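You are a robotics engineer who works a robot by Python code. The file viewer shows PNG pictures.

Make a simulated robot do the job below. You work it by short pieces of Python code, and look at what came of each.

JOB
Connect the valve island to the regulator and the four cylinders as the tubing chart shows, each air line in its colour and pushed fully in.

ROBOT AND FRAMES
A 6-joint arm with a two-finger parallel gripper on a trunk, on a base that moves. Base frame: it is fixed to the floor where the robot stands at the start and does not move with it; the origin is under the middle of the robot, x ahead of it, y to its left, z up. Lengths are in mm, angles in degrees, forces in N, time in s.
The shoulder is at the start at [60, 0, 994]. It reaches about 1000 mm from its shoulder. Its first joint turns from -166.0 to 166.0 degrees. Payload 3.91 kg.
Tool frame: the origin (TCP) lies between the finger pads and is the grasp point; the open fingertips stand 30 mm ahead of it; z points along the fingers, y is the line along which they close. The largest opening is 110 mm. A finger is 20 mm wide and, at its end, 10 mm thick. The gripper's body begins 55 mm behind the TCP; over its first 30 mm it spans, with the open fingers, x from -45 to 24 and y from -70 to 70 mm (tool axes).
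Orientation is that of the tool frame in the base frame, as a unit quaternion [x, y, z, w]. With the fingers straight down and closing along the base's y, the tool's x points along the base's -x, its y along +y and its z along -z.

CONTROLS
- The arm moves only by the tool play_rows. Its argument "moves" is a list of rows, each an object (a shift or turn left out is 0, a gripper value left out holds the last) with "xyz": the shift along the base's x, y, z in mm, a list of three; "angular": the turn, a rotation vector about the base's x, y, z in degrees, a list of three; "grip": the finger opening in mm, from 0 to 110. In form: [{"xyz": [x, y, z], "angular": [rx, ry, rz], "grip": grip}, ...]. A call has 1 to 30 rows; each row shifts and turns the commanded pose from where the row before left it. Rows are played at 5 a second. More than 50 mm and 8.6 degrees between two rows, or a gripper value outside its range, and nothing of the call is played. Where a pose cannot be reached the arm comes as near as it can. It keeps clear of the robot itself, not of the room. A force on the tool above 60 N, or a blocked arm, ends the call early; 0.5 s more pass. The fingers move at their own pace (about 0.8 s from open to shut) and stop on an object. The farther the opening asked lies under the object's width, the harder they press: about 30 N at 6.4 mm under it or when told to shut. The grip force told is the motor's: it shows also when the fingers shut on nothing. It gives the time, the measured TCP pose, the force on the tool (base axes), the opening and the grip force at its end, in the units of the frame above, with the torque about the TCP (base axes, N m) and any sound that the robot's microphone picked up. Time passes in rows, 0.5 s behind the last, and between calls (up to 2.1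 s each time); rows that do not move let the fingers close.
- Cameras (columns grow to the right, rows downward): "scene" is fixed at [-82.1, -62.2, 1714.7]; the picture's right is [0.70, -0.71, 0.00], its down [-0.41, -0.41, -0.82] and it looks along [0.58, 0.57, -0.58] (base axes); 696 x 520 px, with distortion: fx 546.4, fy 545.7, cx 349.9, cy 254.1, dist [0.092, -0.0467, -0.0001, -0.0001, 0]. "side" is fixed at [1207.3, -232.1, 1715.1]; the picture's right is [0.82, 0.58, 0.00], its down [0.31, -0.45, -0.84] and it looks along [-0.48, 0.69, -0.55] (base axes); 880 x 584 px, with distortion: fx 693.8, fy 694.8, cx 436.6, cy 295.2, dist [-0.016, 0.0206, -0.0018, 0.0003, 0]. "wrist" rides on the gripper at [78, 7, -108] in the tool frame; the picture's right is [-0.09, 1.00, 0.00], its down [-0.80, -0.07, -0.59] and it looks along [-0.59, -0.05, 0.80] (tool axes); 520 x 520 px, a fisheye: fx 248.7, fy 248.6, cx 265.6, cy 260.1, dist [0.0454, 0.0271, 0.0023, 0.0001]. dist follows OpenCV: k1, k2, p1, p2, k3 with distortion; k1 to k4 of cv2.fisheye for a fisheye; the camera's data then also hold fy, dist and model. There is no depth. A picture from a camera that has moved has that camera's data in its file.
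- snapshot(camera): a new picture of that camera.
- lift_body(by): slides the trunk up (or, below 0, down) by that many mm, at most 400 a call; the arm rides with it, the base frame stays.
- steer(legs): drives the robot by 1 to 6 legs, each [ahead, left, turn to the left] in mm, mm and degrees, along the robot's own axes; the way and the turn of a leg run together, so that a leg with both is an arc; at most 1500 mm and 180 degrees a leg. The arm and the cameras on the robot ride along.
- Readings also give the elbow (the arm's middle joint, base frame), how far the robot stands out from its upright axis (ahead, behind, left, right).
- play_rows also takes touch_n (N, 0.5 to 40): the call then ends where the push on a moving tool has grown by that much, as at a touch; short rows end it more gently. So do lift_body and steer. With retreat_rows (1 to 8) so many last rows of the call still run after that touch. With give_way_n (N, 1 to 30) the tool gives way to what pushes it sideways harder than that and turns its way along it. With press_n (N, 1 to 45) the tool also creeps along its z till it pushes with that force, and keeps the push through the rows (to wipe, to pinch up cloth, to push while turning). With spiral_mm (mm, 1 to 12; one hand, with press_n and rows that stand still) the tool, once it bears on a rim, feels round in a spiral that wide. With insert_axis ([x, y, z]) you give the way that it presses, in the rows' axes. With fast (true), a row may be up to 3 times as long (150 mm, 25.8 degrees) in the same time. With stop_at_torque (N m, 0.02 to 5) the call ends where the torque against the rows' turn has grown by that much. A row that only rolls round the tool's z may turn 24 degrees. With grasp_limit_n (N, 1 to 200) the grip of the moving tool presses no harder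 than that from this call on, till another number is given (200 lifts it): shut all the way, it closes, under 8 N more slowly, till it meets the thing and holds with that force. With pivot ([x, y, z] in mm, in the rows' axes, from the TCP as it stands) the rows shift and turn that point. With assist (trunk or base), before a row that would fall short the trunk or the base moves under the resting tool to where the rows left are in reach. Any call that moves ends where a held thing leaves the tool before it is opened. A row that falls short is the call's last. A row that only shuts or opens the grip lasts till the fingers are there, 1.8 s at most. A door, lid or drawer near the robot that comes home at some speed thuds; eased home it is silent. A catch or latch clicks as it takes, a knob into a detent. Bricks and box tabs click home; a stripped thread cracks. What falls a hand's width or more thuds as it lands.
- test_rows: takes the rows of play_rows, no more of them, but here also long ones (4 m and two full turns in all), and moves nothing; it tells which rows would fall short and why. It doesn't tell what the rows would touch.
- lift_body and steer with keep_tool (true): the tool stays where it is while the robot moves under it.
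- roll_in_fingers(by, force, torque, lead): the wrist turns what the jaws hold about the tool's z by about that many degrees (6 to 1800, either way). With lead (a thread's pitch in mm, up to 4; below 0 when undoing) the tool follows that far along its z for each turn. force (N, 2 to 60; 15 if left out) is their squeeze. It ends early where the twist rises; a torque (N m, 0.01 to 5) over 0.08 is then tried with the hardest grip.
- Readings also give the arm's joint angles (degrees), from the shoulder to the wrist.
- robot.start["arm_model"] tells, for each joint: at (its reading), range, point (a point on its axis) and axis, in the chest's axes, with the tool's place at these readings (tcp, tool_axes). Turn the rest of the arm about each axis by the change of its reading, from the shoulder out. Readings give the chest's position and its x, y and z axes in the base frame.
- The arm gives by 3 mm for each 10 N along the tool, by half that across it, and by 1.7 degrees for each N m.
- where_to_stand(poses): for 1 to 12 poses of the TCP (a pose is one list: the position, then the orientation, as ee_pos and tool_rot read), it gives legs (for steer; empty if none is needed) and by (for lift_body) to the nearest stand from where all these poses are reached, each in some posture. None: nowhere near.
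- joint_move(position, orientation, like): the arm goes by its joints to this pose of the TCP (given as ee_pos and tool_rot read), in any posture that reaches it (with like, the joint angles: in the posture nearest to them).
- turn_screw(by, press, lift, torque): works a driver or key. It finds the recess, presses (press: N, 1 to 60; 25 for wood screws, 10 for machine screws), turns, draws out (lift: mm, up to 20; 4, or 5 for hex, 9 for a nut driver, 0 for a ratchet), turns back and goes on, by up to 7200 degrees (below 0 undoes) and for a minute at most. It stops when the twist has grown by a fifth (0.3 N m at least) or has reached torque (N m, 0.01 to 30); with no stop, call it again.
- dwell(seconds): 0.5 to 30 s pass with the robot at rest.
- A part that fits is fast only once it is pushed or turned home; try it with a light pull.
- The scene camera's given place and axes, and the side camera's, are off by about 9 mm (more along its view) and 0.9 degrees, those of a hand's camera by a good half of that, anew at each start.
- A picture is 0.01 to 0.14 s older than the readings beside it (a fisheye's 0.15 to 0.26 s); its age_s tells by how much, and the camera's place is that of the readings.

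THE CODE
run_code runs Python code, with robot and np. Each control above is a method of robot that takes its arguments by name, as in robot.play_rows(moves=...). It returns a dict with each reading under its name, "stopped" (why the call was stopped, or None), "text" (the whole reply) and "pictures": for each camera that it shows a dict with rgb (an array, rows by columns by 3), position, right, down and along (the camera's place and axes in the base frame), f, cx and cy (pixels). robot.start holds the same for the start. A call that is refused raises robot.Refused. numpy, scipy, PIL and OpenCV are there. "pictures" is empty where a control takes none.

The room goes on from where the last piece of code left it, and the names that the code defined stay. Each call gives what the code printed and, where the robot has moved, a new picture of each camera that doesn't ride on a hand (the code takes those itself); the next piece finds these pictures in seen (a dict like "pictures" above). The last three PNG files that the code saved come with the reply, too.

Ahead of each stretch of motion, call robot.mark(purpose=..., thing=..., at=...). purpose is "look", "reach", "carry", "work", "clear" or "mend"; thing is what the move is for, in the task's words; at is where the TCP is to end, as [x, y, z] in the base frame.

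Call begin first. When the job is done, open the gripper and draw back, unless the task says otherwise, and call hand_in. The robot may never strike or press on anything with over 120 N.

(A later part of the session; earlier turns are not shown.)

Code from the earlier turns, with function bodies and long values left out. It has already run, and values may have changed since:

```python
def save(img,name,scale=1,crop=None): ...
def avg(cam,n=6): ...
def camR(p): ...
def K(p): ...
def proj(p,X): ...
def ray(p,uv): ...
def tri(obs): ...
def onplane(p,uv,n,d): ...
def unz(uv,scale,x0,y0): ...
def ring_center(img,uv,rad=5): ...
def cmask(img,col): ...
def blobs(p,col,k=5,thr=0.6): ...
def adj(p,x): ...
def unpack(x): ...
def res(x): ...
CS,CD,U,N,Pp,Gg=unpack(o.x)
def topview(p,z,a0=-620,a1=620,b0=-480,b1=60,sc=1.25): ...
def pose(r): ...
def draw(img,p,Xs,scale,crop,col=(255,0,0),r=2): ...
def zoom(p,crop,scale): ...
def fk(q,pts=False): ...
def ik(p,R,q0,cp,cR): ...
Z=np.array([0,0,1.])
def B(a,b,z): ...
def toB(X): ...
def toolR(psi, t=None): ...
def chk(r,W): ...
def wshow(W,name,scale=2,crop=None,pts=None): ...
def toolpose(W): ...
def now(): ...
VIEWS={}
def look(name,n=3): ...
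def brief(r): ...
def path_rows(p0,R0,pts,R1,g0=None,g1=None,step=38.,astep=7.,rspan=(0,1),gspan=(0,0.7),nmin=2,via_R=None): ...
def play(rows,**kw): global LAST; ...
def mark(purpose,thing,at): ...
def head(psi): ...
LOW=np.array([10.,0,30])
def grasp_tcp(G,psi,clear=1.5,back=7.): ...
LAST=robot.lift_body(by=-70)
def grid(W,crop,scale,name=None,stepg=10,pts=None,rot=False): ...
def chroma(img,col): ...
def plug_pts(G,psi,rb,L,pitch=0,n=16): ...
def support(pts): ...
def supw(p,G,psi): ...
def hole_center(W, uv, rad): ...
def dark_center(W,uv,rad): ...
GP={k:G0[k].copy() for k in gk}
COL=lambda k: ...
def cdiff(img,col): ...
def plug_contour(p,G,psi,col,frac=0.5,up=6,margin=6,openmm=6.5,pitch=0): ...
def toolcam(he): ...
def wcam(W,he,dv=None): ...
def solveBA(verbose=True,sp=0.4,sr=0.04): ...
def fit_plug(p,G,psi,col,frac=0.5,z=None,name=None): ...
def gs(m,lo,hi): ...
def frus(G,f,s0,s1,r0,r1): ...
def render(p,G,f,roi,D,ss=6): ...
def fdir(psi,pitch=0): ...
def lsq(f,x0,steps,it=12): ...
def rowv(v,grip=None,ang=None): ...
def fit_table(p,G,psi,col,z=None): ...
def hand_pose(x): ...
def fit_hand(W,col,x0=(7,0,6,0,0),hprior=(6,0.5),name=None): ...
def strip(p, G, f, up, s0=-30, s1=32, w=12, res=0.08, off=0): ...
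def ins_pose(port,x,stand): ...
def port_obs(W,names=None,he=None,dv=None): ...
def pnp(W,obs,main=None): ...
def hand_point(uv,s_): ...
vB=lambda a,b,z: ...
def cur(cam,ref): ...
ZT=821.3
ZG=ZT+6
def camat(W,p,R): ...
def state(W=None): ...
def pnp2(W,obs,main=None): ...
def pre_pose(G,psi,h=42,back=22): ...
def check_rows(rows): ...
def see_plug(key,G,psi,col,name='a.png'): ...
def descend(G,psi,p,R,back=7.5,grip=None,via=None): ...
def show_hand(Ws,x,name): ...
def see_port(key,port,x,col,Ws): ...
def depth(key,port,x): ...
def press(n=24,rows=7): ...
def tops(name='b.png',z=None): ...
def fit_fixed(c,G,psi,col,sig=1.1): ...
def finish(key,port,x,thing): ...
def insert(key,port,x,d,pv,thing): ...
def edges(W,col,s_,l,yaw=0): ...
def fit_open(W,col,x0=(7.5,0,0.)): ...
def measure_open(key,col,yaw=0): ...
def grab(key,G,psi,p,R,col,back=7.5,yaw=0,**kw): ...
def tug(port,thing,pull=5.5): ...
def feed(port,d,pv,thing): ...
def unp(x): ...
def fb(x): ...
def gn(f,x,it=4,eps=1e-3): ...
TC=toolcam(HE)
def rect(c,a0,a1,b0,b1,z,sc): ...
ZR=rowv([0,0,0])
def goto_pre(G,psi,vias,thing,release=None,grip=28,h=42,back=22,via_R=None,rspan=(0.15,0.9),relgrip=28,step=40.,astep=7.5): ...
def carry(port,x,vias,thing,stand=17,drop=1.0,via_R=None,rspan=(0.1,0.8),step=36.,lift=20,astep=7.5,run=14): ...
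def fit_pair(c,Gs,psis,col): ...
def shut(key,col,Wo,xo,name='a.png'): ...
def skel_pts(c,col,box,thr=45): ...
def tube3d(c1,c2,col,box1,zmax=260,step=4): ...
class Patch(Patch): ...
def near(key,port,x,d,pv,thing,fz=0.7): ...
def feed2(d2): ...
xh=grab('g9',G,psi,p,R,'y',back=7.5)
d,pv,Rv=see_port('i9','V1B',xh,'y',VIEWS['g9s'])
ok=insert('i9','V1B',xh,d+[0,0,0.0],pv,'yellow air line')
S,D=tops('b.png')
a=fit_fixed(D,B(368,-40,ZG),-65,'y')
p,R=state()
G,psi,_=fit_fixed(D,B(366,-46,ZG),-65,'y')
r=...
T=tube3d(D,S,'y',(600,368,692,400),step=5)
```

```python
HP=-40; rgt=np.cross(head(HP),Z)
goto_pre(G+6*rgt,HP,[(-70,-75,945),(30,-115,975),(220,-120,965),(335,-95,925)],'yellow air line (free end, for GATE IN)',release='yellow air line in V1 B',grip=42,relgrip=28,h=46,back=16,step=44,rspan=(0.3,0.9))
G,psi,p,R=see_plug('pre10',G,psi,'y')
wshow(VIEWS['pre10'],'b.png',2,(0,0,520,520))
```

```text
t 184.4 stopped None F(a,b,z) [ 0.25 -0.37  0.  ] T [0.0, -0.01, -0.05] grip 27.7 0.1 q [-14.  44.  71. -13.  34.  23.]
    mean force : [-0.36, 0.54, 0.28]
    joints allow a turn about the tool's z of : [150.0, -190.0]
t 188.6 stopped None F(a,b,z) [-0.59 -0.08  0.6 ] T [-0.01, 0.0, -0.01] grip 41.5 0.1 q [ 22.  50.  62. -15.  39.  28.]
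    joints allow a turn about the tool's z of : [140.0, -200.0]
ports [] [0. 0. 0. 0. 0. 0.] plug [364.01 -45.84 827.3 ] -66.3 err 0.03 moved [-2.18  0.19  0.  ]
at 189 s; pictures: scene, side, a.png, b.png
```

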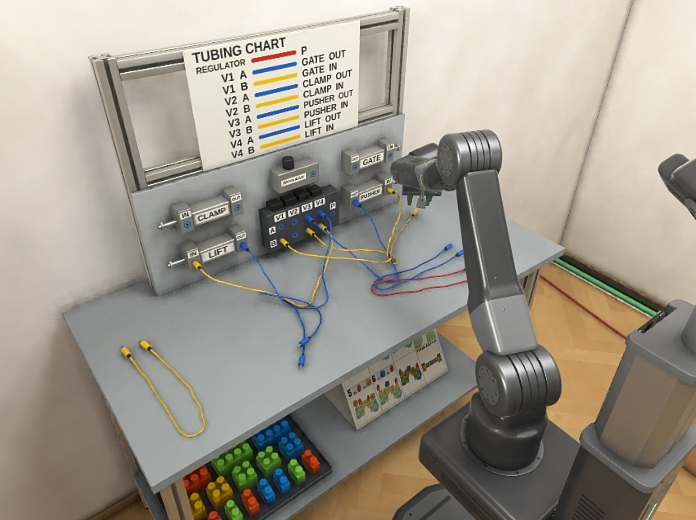

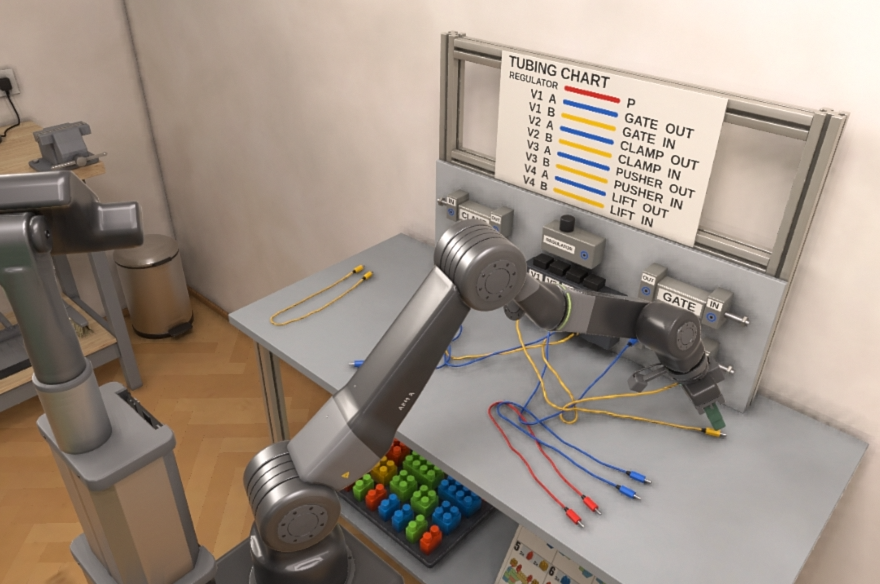

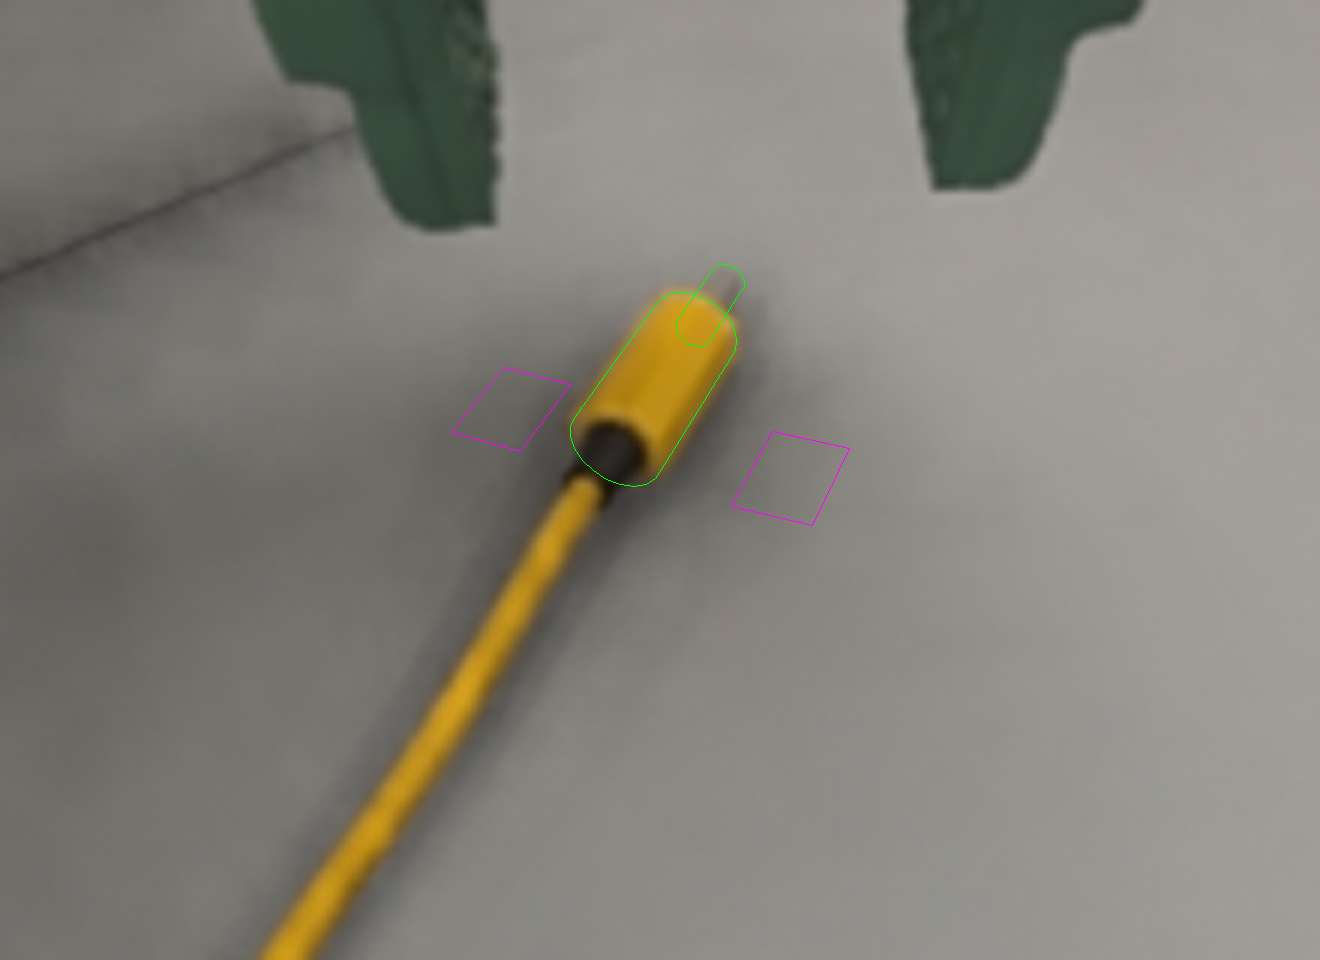

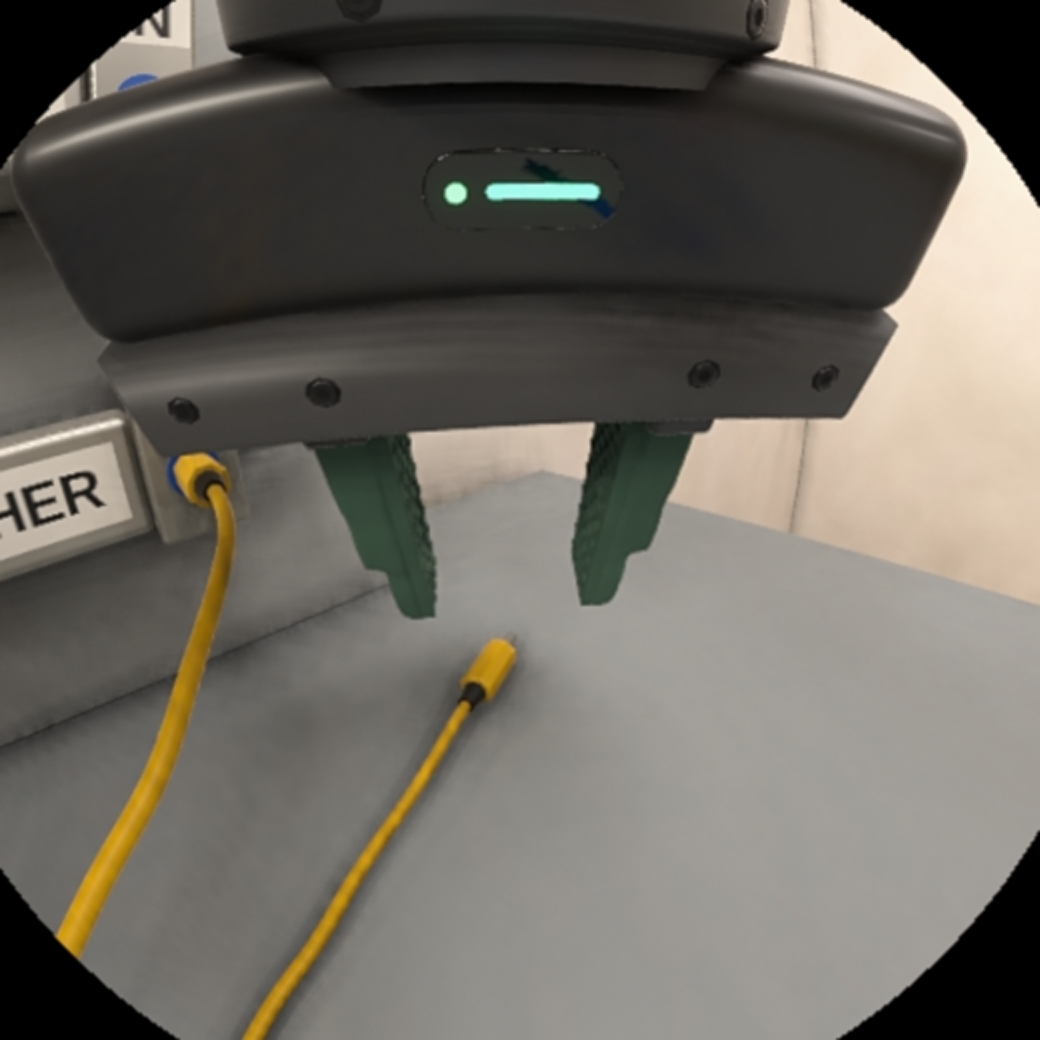

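```python
r=descend(G+6.5*rgt,HP,p,R,back=7.4)
Wo=look('g10o',5); xo,e=fit_open(Wo,'y',(7.4,6.5,psi-HP)); pz,Rz=state(Wo); z=(pz+Rz@LOW)[2]; print(z,xo,e)
def shut_yaw(key,col,Wo,xo):
    play([rowv([0,0,0],grip=0)]); Ws=look(key+'s',5); s=xo[0]
    for k in range(4):
        es=edges(Ws,col,s,-0.2); d=es-[11.9,10.35]; print('  s',round(s,2),es); s+=d.mean()/0.52
    x=np.array([s,-0.2,6.1,0.2,0.3+np.degrees((d[0]-d[1])/24)]); print('in hand',x); show_hand([Wo,Ws],x,'a.png'); return x
if r['stopped'] and abs(z-ZT)<2.4 and 5.8<xo[0]<9 and 3<xo[1]<9: xh=shut_yaw('g10','y',Wo,xo)
else: print('NOT SHUT')
wshow(VIEWS.get('g10s',Wo),'b.png',2,(0,0,520,520))
```

```text
t 192.2 stopped stopped in row 11: the force on the tool changed by as much as was asked; the commanded pose now lies on the row's line, as far along as the tool got F(a,b,z) [-0.2   0.78  0.8 ] T [0.01, 0.0, 0.06] grip 41.5 0.1 q [ 22.  55.  62. -17.  34.  29.]
    joints allow a turn about the tool's z of : [140.0, -200.0]
    stopped in row 11 : the force on the tool changed by as much as was asked; the commanded pose now lies on the row's line, as far along as the tool got
820.5201669468937 [  8.35   6.57 -26.19] 0.04134093354462819
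t 193.1 stopped None F(a,b,z) [-0.14 -1.23  0.5 ] T [0.01, 0.01, 0.0] grip 11.7 30.3 q [ 22.  54.  62. -17.  34.  30.]
    mean force : [0.28, 0.27, 1.03]
    joints allow a turn about the tool's z of : [140.0, -200.0]
  s 8.35 [12.86 11.31]
  s 10.19 [12.02 10.28]
  s 10.23 [12.   10.25]
  s 10.23 [12.   10.25]
in hand [10.23 -0.2   6.1   0.2   0.77]
at 193 s; pictures: scene, side, a.png, b.png
```

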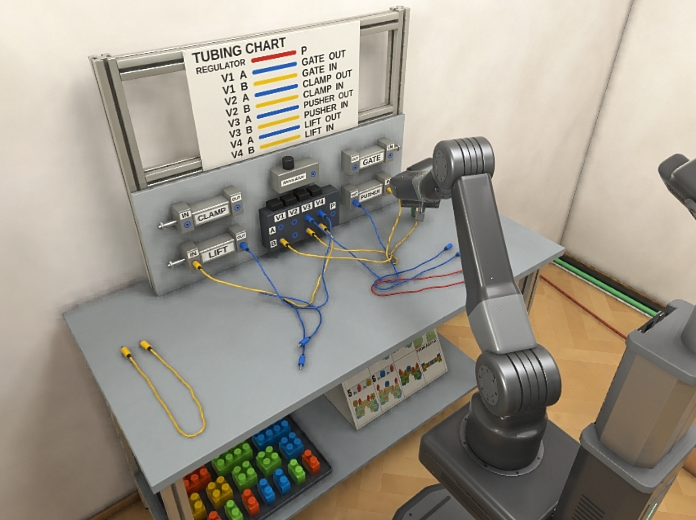

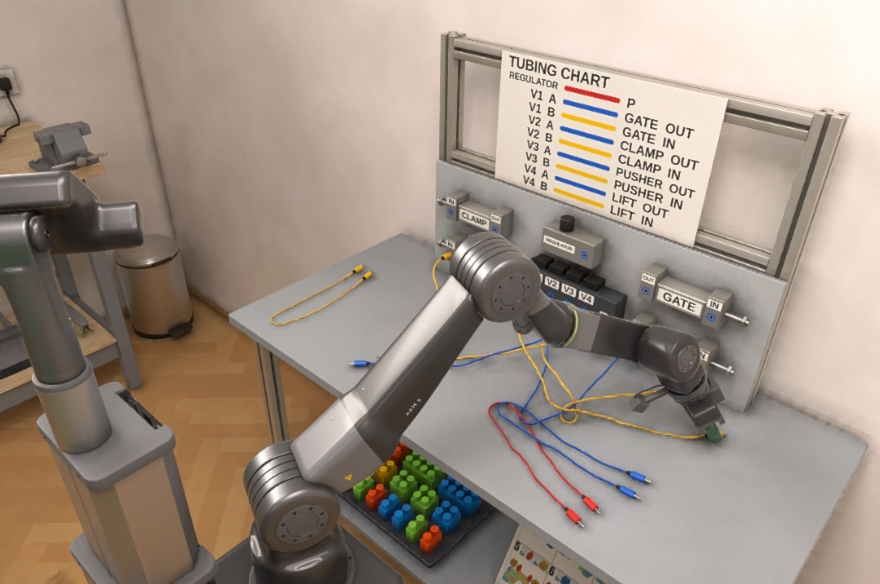

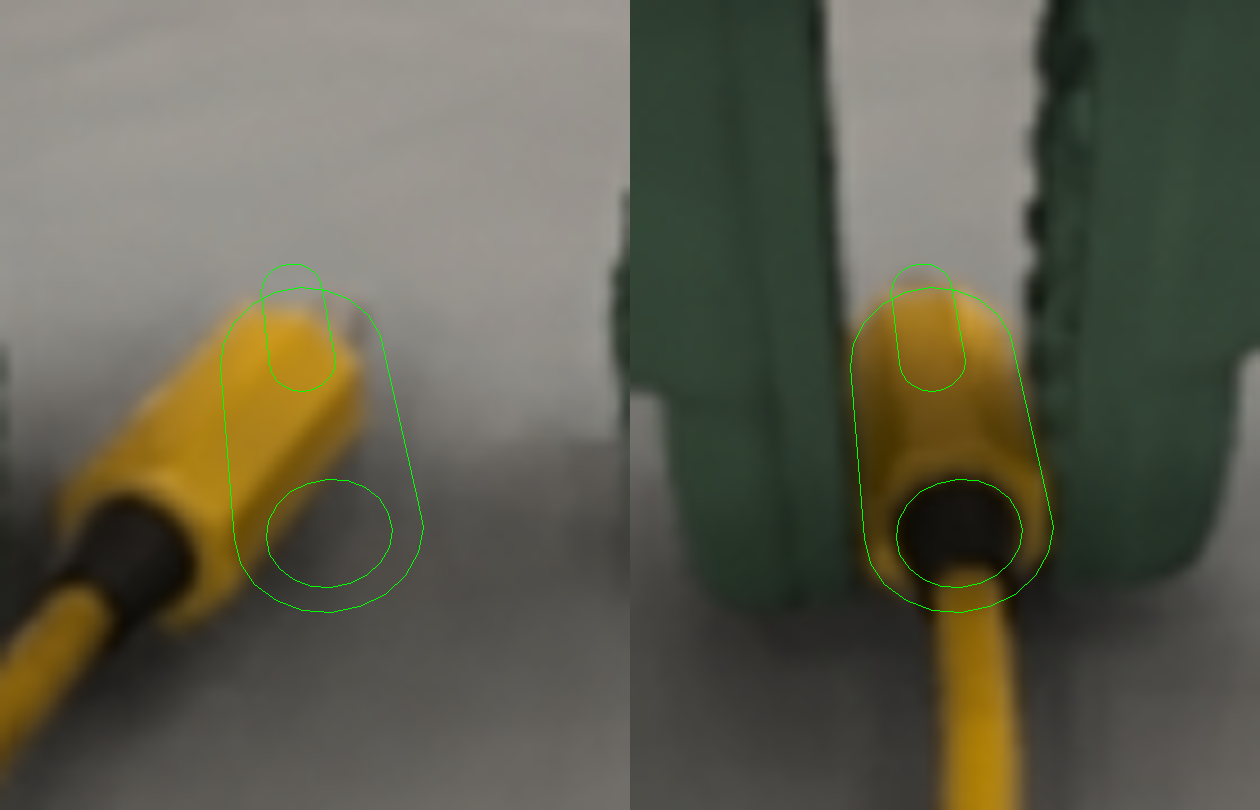

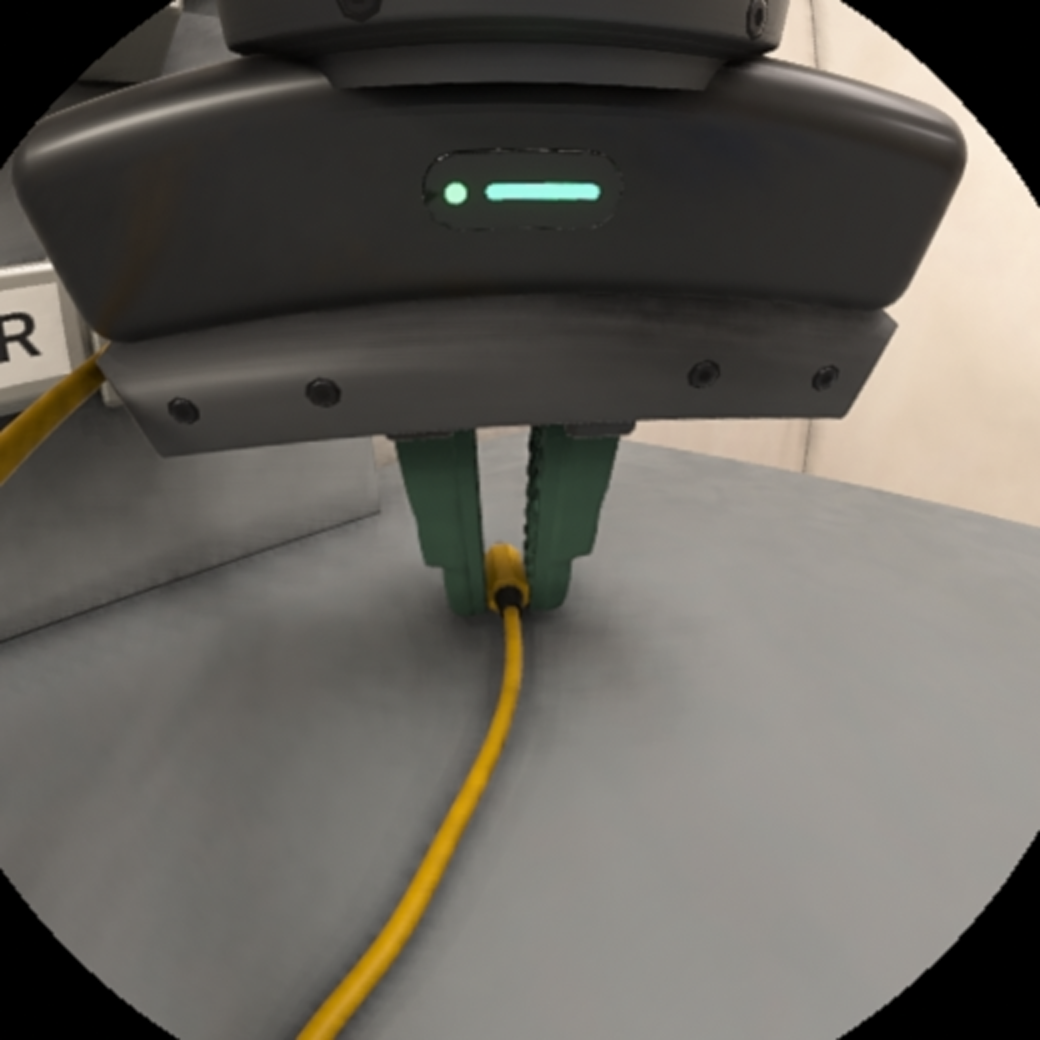

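```python
carry('GATE IN',xh,[(362,-66,ZT+75),(345,-72,ZT+150),(308,-66,ZT+196)],'yellow air line',step=28,lift=22,rspan=(0.2,0.8))
d,pv,Rv=see_port('i10','GATE IN',xh,'y',VIEWS['g10s'])
```

```text
t 196.0 stopped None F(a,b,z) [-0.06  0.5  -0.7 ] T [0.04, -0.02, 0.02] grip 11.6 29.5 q [ 23.  43.  44.  13.  64. -25.]
    mean force : [-0.13, 0.08, -0.55]
    joints allow a turn about the tool's z of : [190.0, -140.0]
pnp [ 0.02 -0.22  1.26  0.01  0.02  0.02] {'GATE OUT': [0.1, -0.1], 'GATE IN': [-0.0, 0.0], 'P': [0.1, 0.0]} 
tip to hole [-2.16 15.54  0.08] axis yaw,pitch [0.29 0.06] edges then/now [12.   10.25] [12.32 11.27]
at 196 s; pictures: scene, side, a.png, b.png
```

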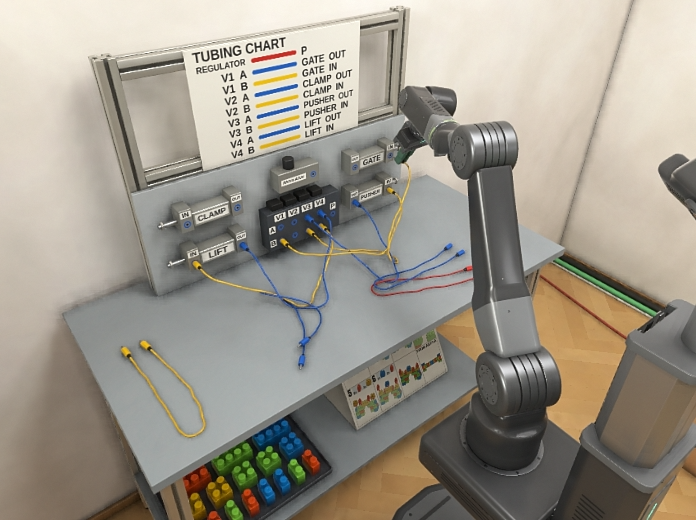

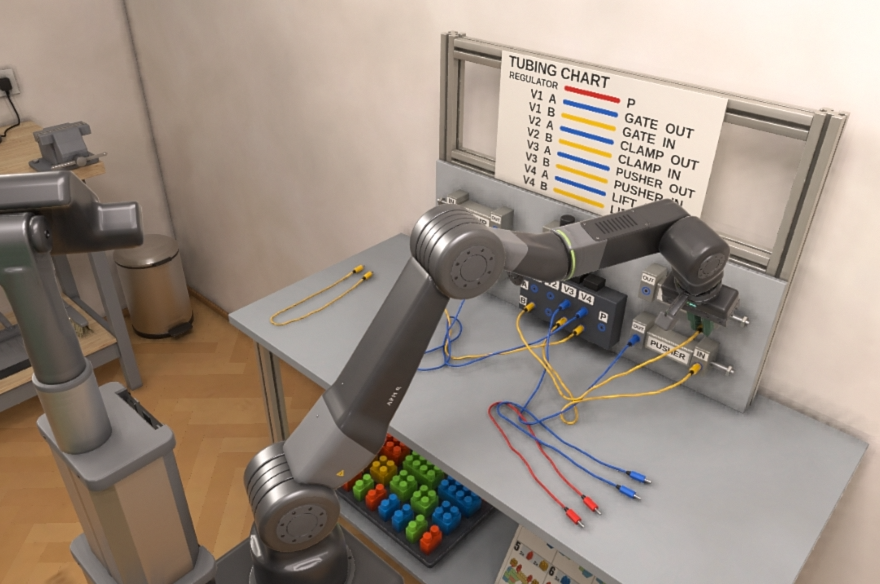

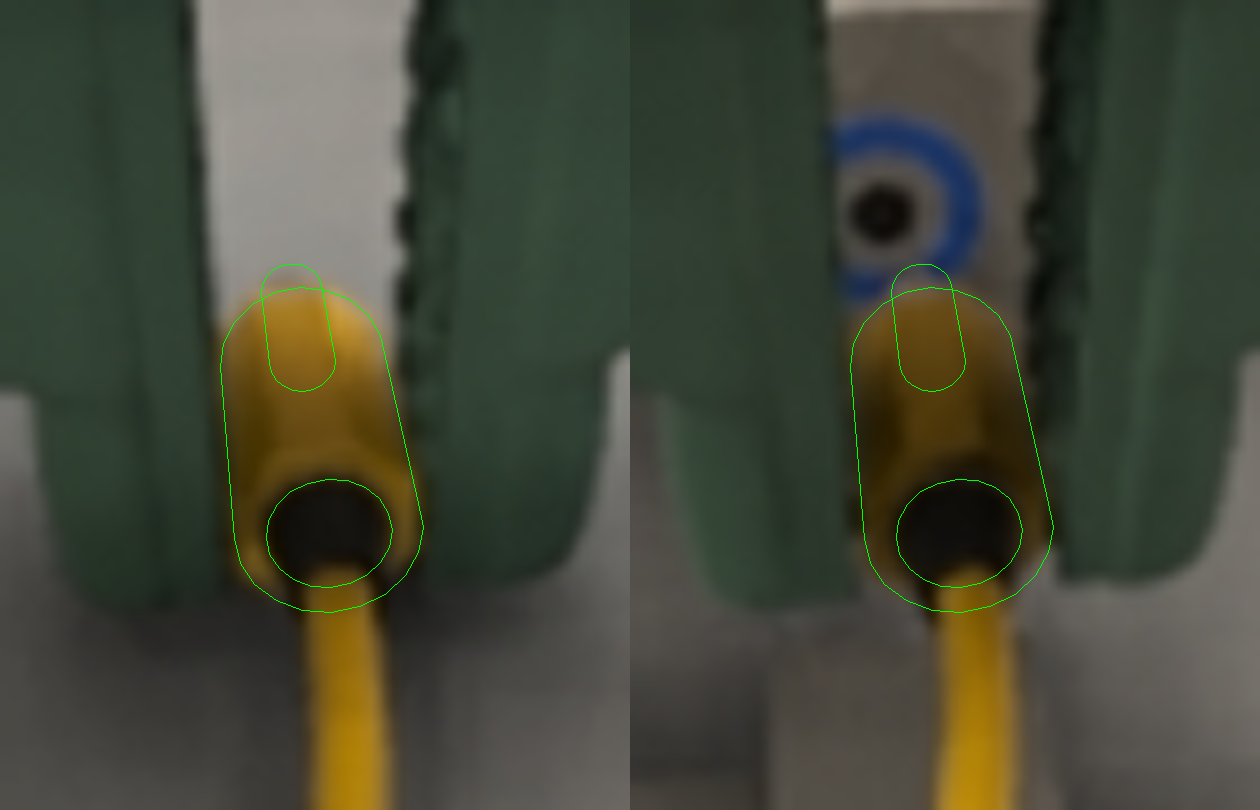

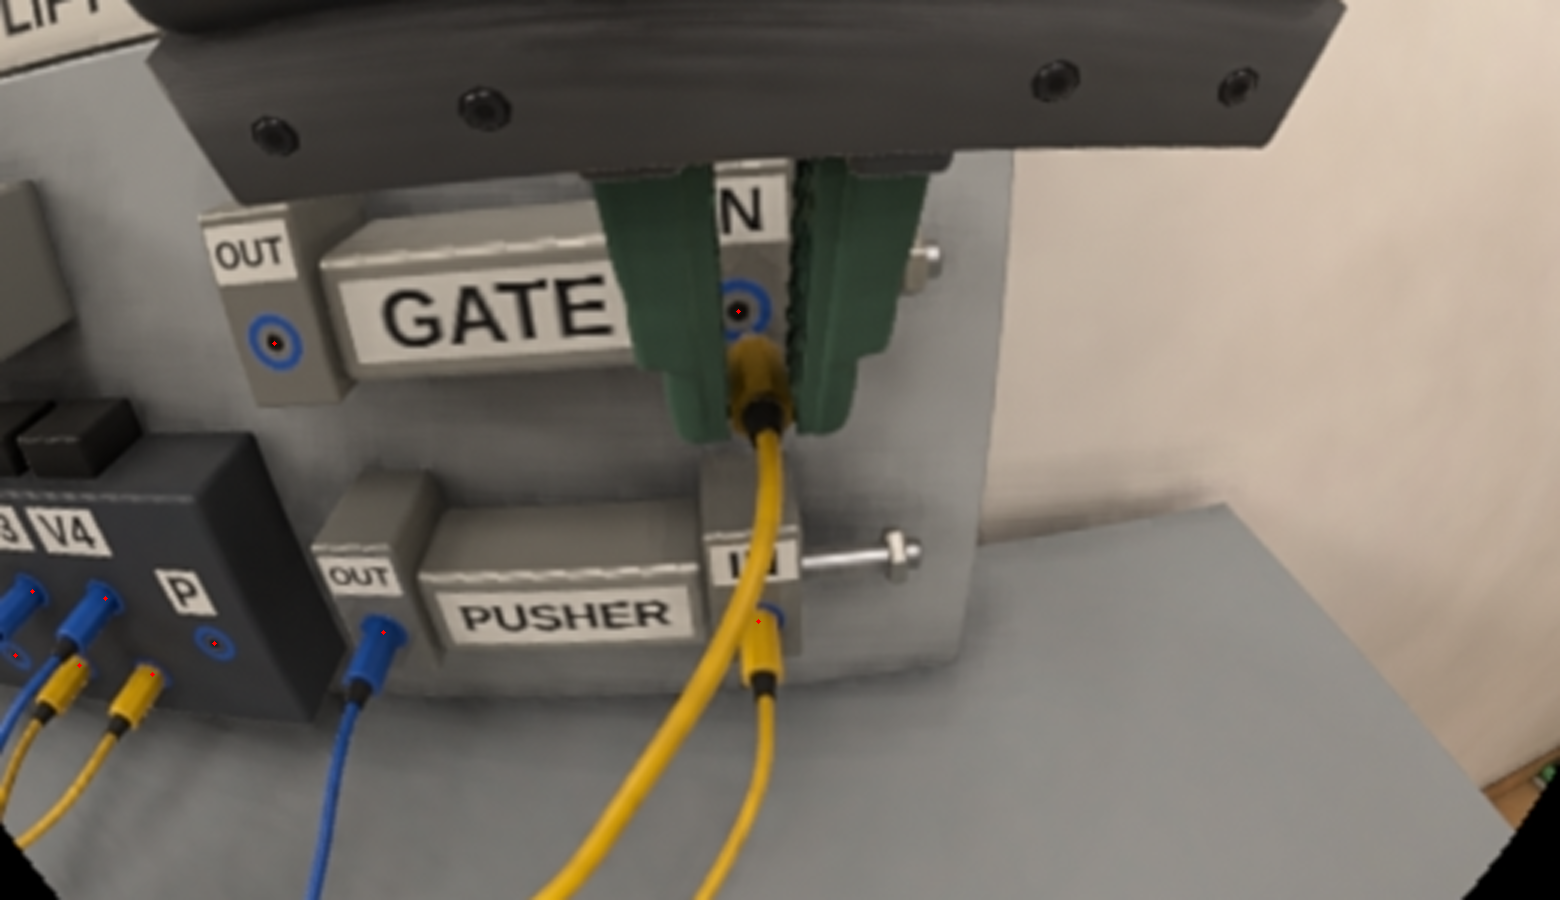

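```python
d2=near('i10','GATE IN',xh,d+[0,0,0.5],pv,'yellow air line')
if np.abs(d2[[0,2]]).max()<2.5:
    feed2(d2+[0,0,0.2]); print(finish('i10','GATE IN',xh,'yellow air line'))
```

```text
t 196.9 stopped None F(a,b,z) [ 0.75  0.4  -0.2 ] T [-0.03, -0.04, -0.02] grip 11.6 30.5 q [ 22.  44.  42.  12.  64. -24.]
    joints allow a turn about the tool's z of : [190.0, -140.0]
   tip vs hole [-1.76 -5.73  0.05] ['GATE OUT', 'P']
t 199.0 stopped stopped in row 8: the force on the tool changed by as much as was asked; the commanded pose now lies on the row's line, as far along as the tool got F(a,b,z) [-2.12  0.02  0.4 ] T [0.0, 0.01, 0.05] grip 11.6 30.2 q [ 22.  46.  39.  12.  66. -24.]
    joints allow a turn about the tool's z of : [190.0, -140.0]
    stopped in row 8 : the force on the tool changed by as much as was asked; the commanded pose now lies on the row's line, as far along as the tool got
   tip vs hole [-0.5   6.26  0.46] ['GATE OUT', 'P']
t 200.5 stopped None F(a,b,z) [ -6.04 -20.86  -0.8 ] T [-0.46, 0.24, 0.16] grip 11.7 30.0 q [ 22.  48.  36.  12.  68. -23.]
    mean force : [-6.26, -12.63, 0.6]
    joints allow a turn about the tool's z of : [190.0, -150.0]
    heard : snap
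   tip vs hole [-0.49 11.76  0.28] ['GATE OUT', 'P']
t 201.6 stopped None F(a,b,z) [-0.67  8.18 -1.3 ] T [0.16, 0.03, 0.03] grip 11.6 30.3 q [ 22.  46.  39.  12.  66. -24.]
    mean force : [0.27, 4.44, -0.55]
    joints allow a turn about the tool's z of : [190.0, -140.0]
   tip vs hole [-0.89 12.02  0.03] ['GATE OUT', 'P']
True
at 202 s; pictures: scene, side, a.png
```

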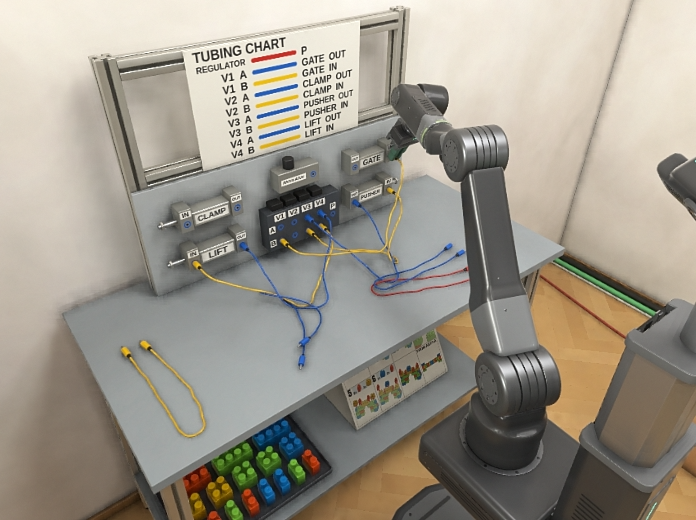

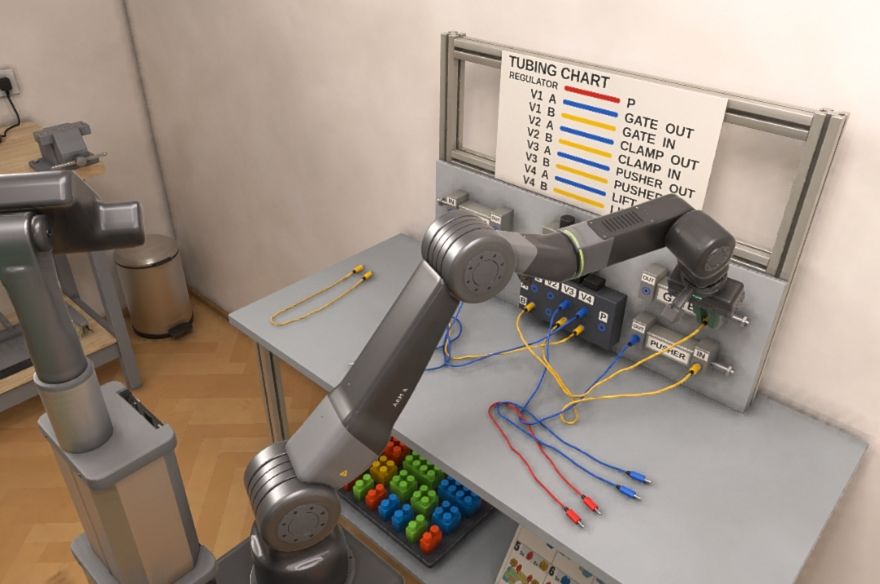

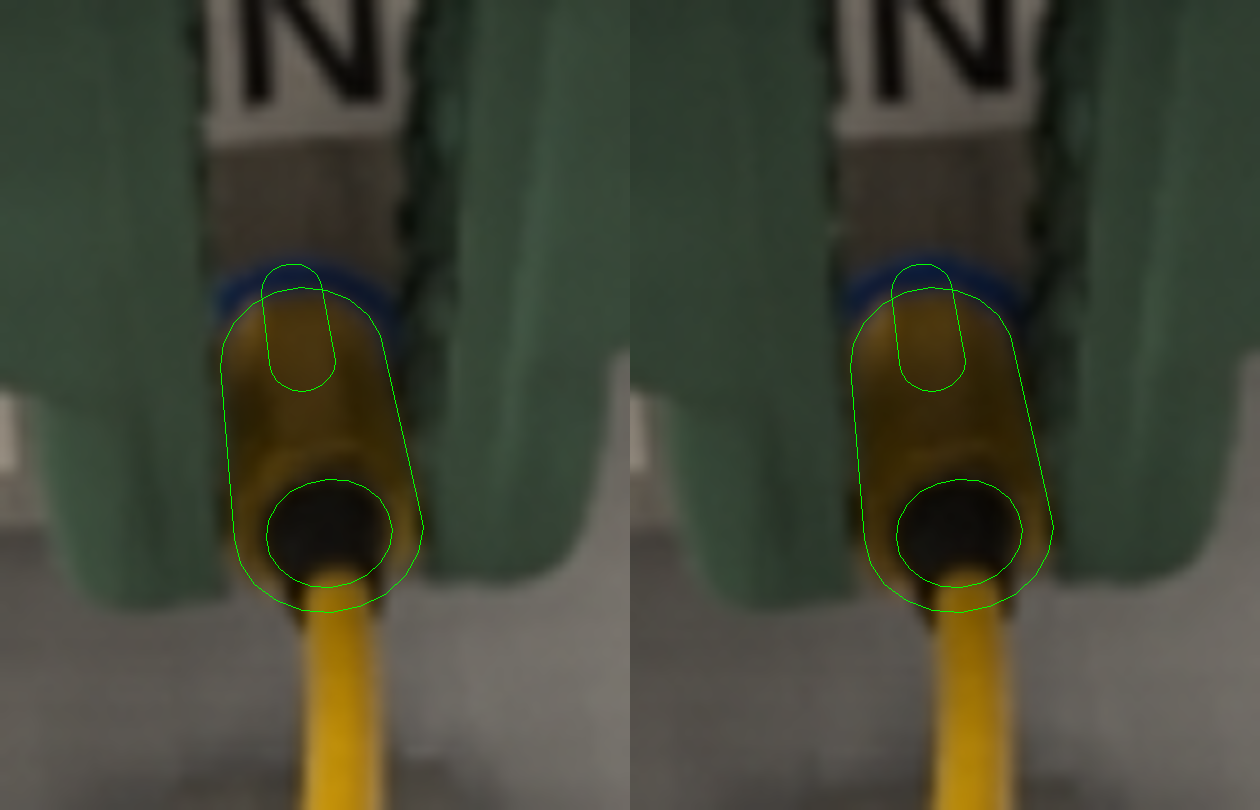

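```python
S,D=tops('c.png')
a=fit_fixed(S,GP['Y1b'],9,'y'); print(toB(a[0]),a[1:])
G=GP['Y1b'].copy(); G[2]=ZG; psi=9.
goto_pre(G,psi,[(240,-80,ZT+232),(0,-135,ZT+215),(-300,-140,ZT+170),(-470,-135,ZT+95)],'yellow air line (for V2 B)',release='yellow air line in GATE IN',grip=28,relgrip=28,h=42,back=22,step=48,rspan=(0.3,0.9))
G,psi,p,R=see_plug('pre11',G,psi,'y')
```

```text
[-502.51 -102.86  827.3 ] (12.561464488257437, 0.04305372755676145)
t 203.2 stopped None F(a,b,z) [0.22 0.63 0.3 ] T [0.01, 0.0, 0.0] grip 27.7 0.1 q [ 22.  46.  39.  12.  66. -24.]
    mean force : [0.05, 0.75, -0.02]
    joints allow a turn about the tool's z of : [190.0, -150.0]
t 208.5 stopped None F(a,b,z) [0.74 0.5  0.2 ] T [-0.04, -0.01, -0.01] grip 27.7 0.0 q [-51.  55.  55. -28.  48.  57.]
    joints allow a turn about the tool's z of : [110.0, -230.0]
ports ['CLAMP OUT'] [-0.55  0.68  0.31 -0.01 -0.05  0.07] plug [-499.64  -99.11  827.3 ] 11.5 err 0.025 moved [2.85 2.89 0.  ]
at 208 s; pictures: scene, side, c.png, a.png
```

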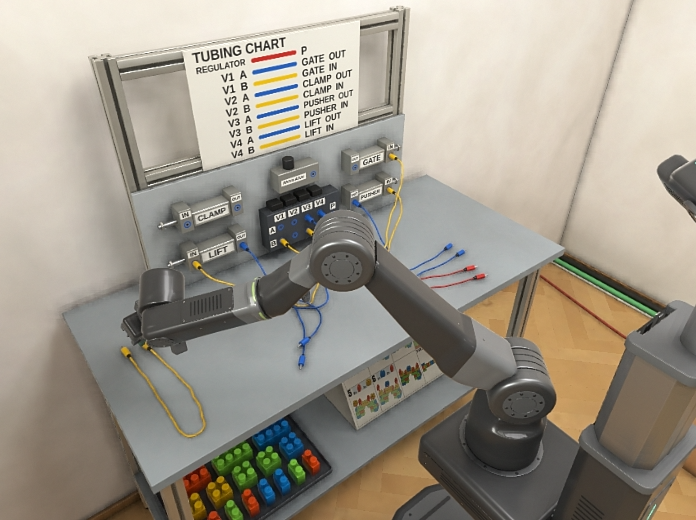

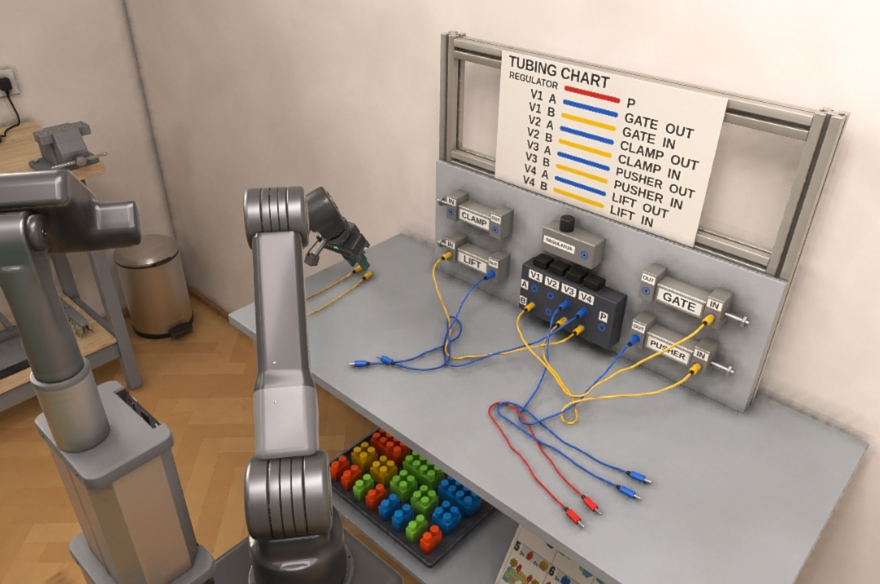

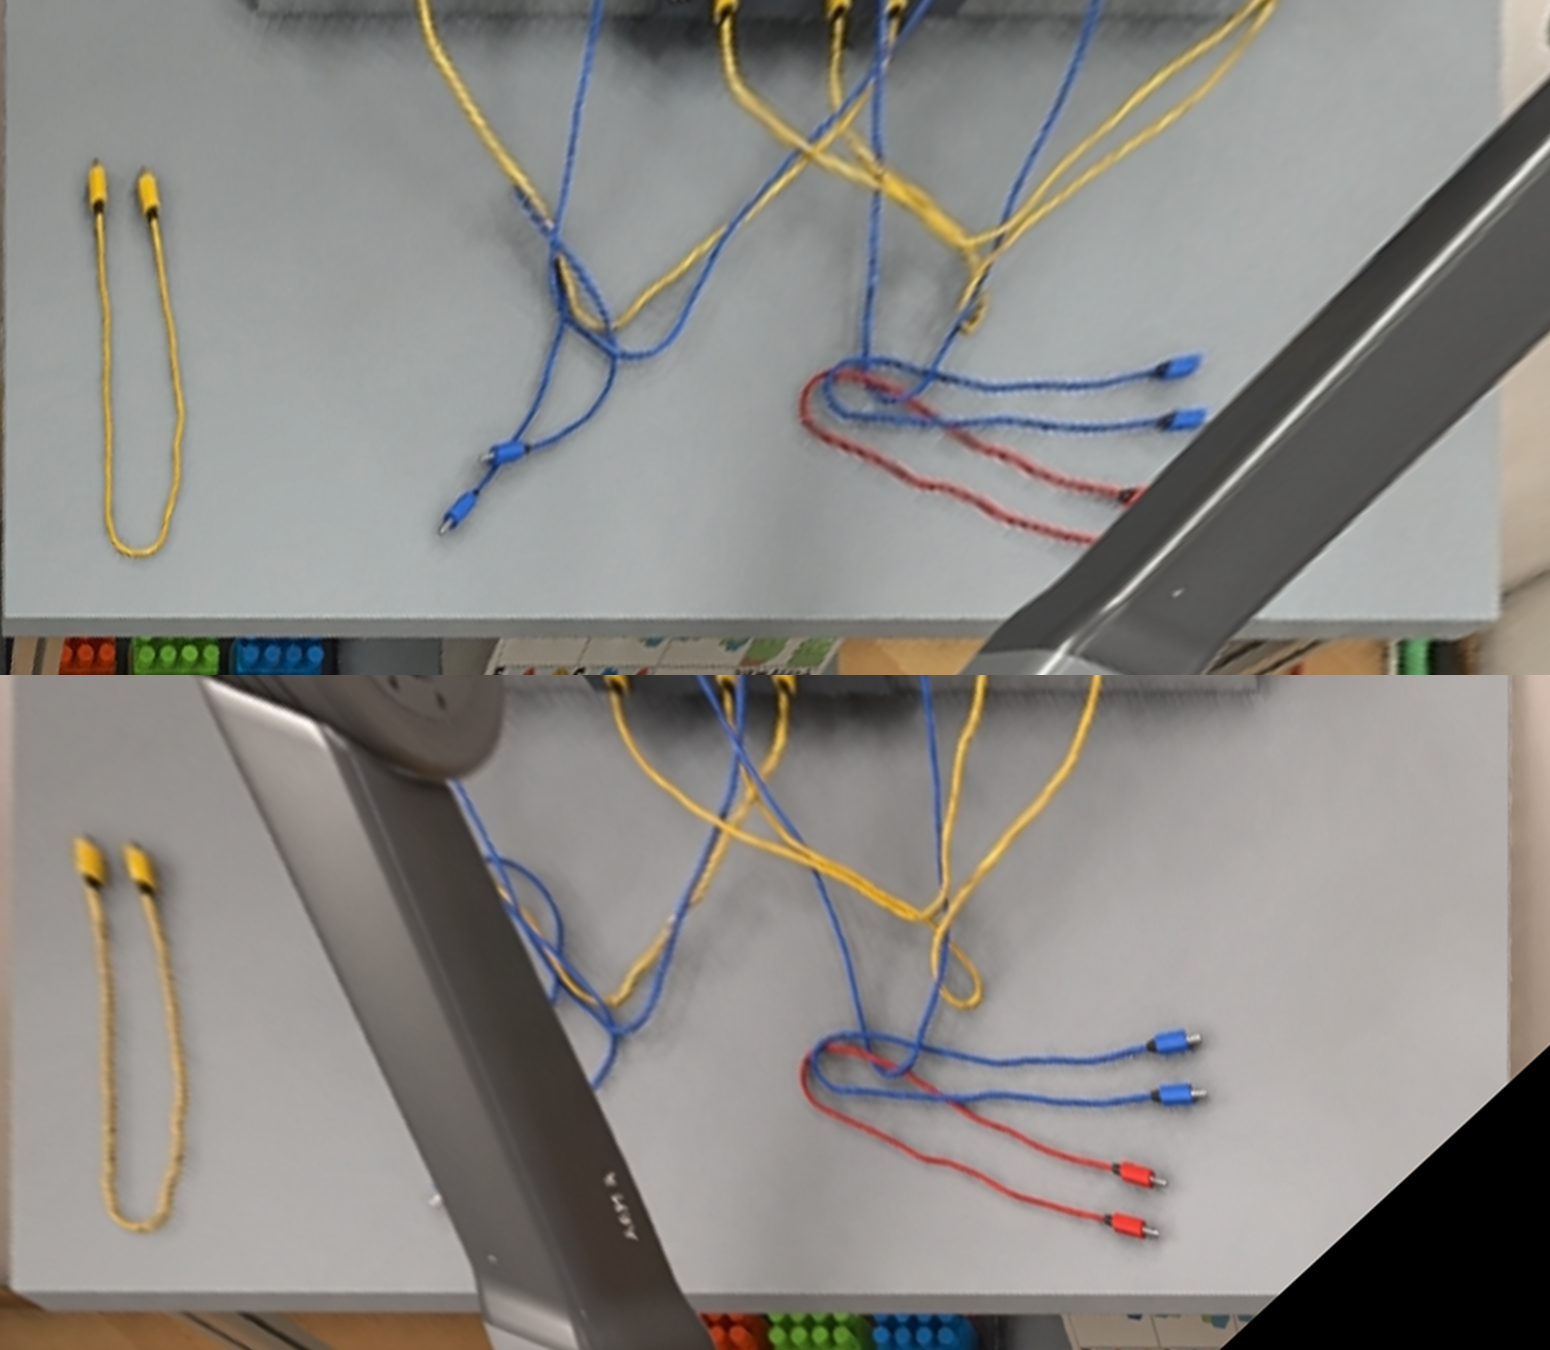

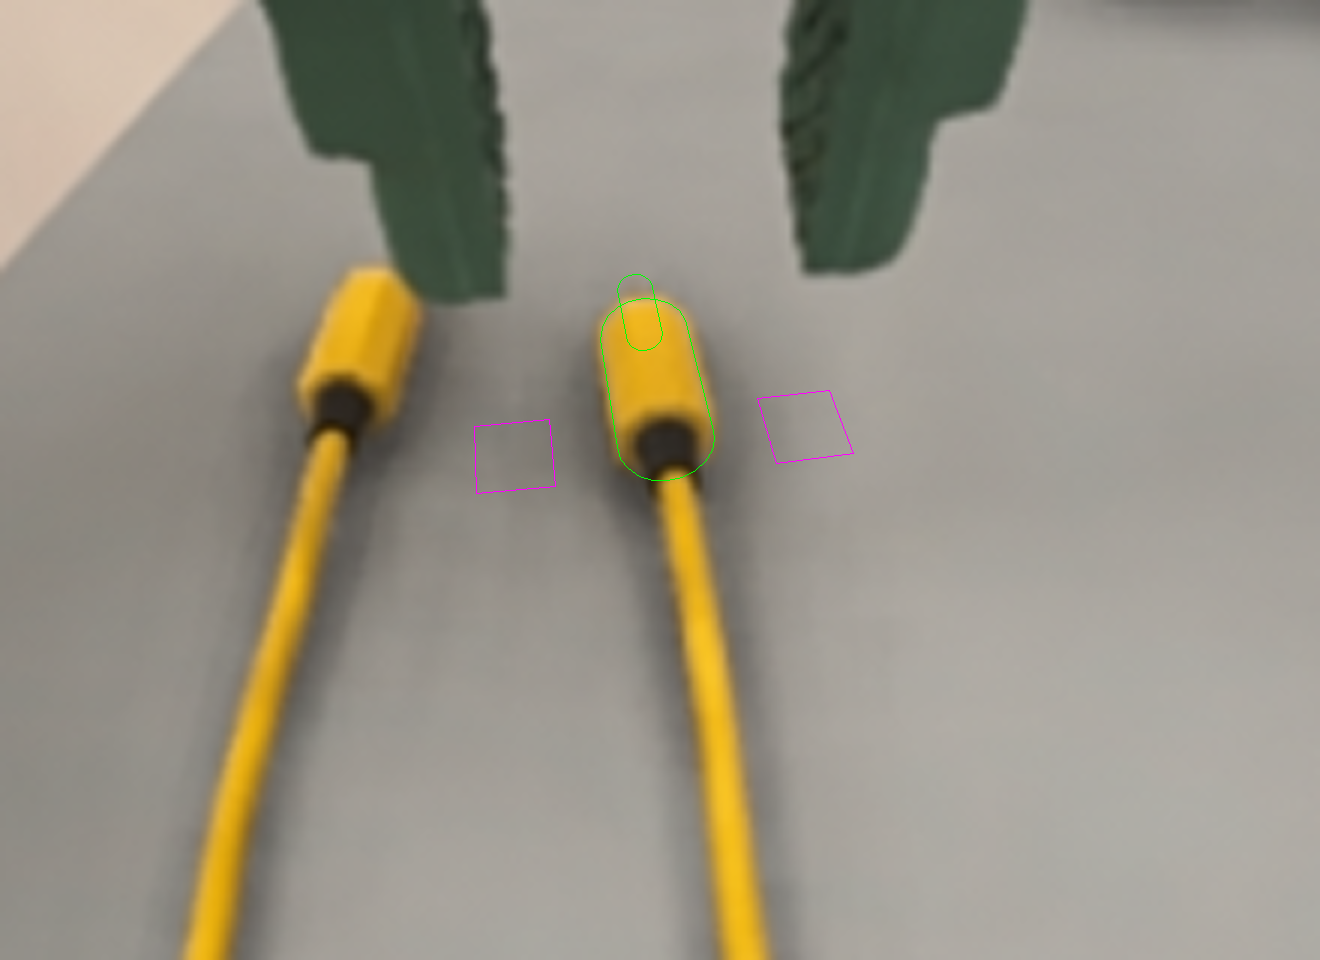

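```python
xh=grab('g11',G,psi,p,R,'y',back=7.5)
if xh is not None and abs(xh[2]-6.1)<0.7 and abs(xh[4])<2 and 10.8<LAST['grip_width']<12.2:
    carry('V2B',xh,[(-485,-125,ZT+130),(-420,-160,ZT+255),(-270,-160,ZT+275),(-100,-125,ZT+205),(-41,-78,ZT+105)],'yellow air line',step=42,lift=20,rspan=(0.2,0.8))
    d,pv,Rv=see_port('i11','V2B',xh,'y',VIEWS['g11s'])
    S,D=tops('c.png')
```

```text
t 212.0 stopped stopped in row 10: the force on the tool changed by as much as was asked; the commanded pose now lies on the row's line, as far along as the tool got F(a,b,z) [-0.07 -1.02  1.7 ] T [0.05, 0.01, -0.03] grip 27.7 0.0 q [-49.  60.  52. -27.  44.  52.]
    joints allow a turn about the tool's z of : [120.0, -220.0]
    stopped in row 10 : the force on the tool changed by as much as was asked; the commanded pose now lies on the row's line, as far along as the tool got
corner z 821.1 open fit s,l,yaw [ 4.84  1.83 -0.23] 0.054
NOT SHUT
at 212 s; pictures: scene, side, a.png, b.png
```

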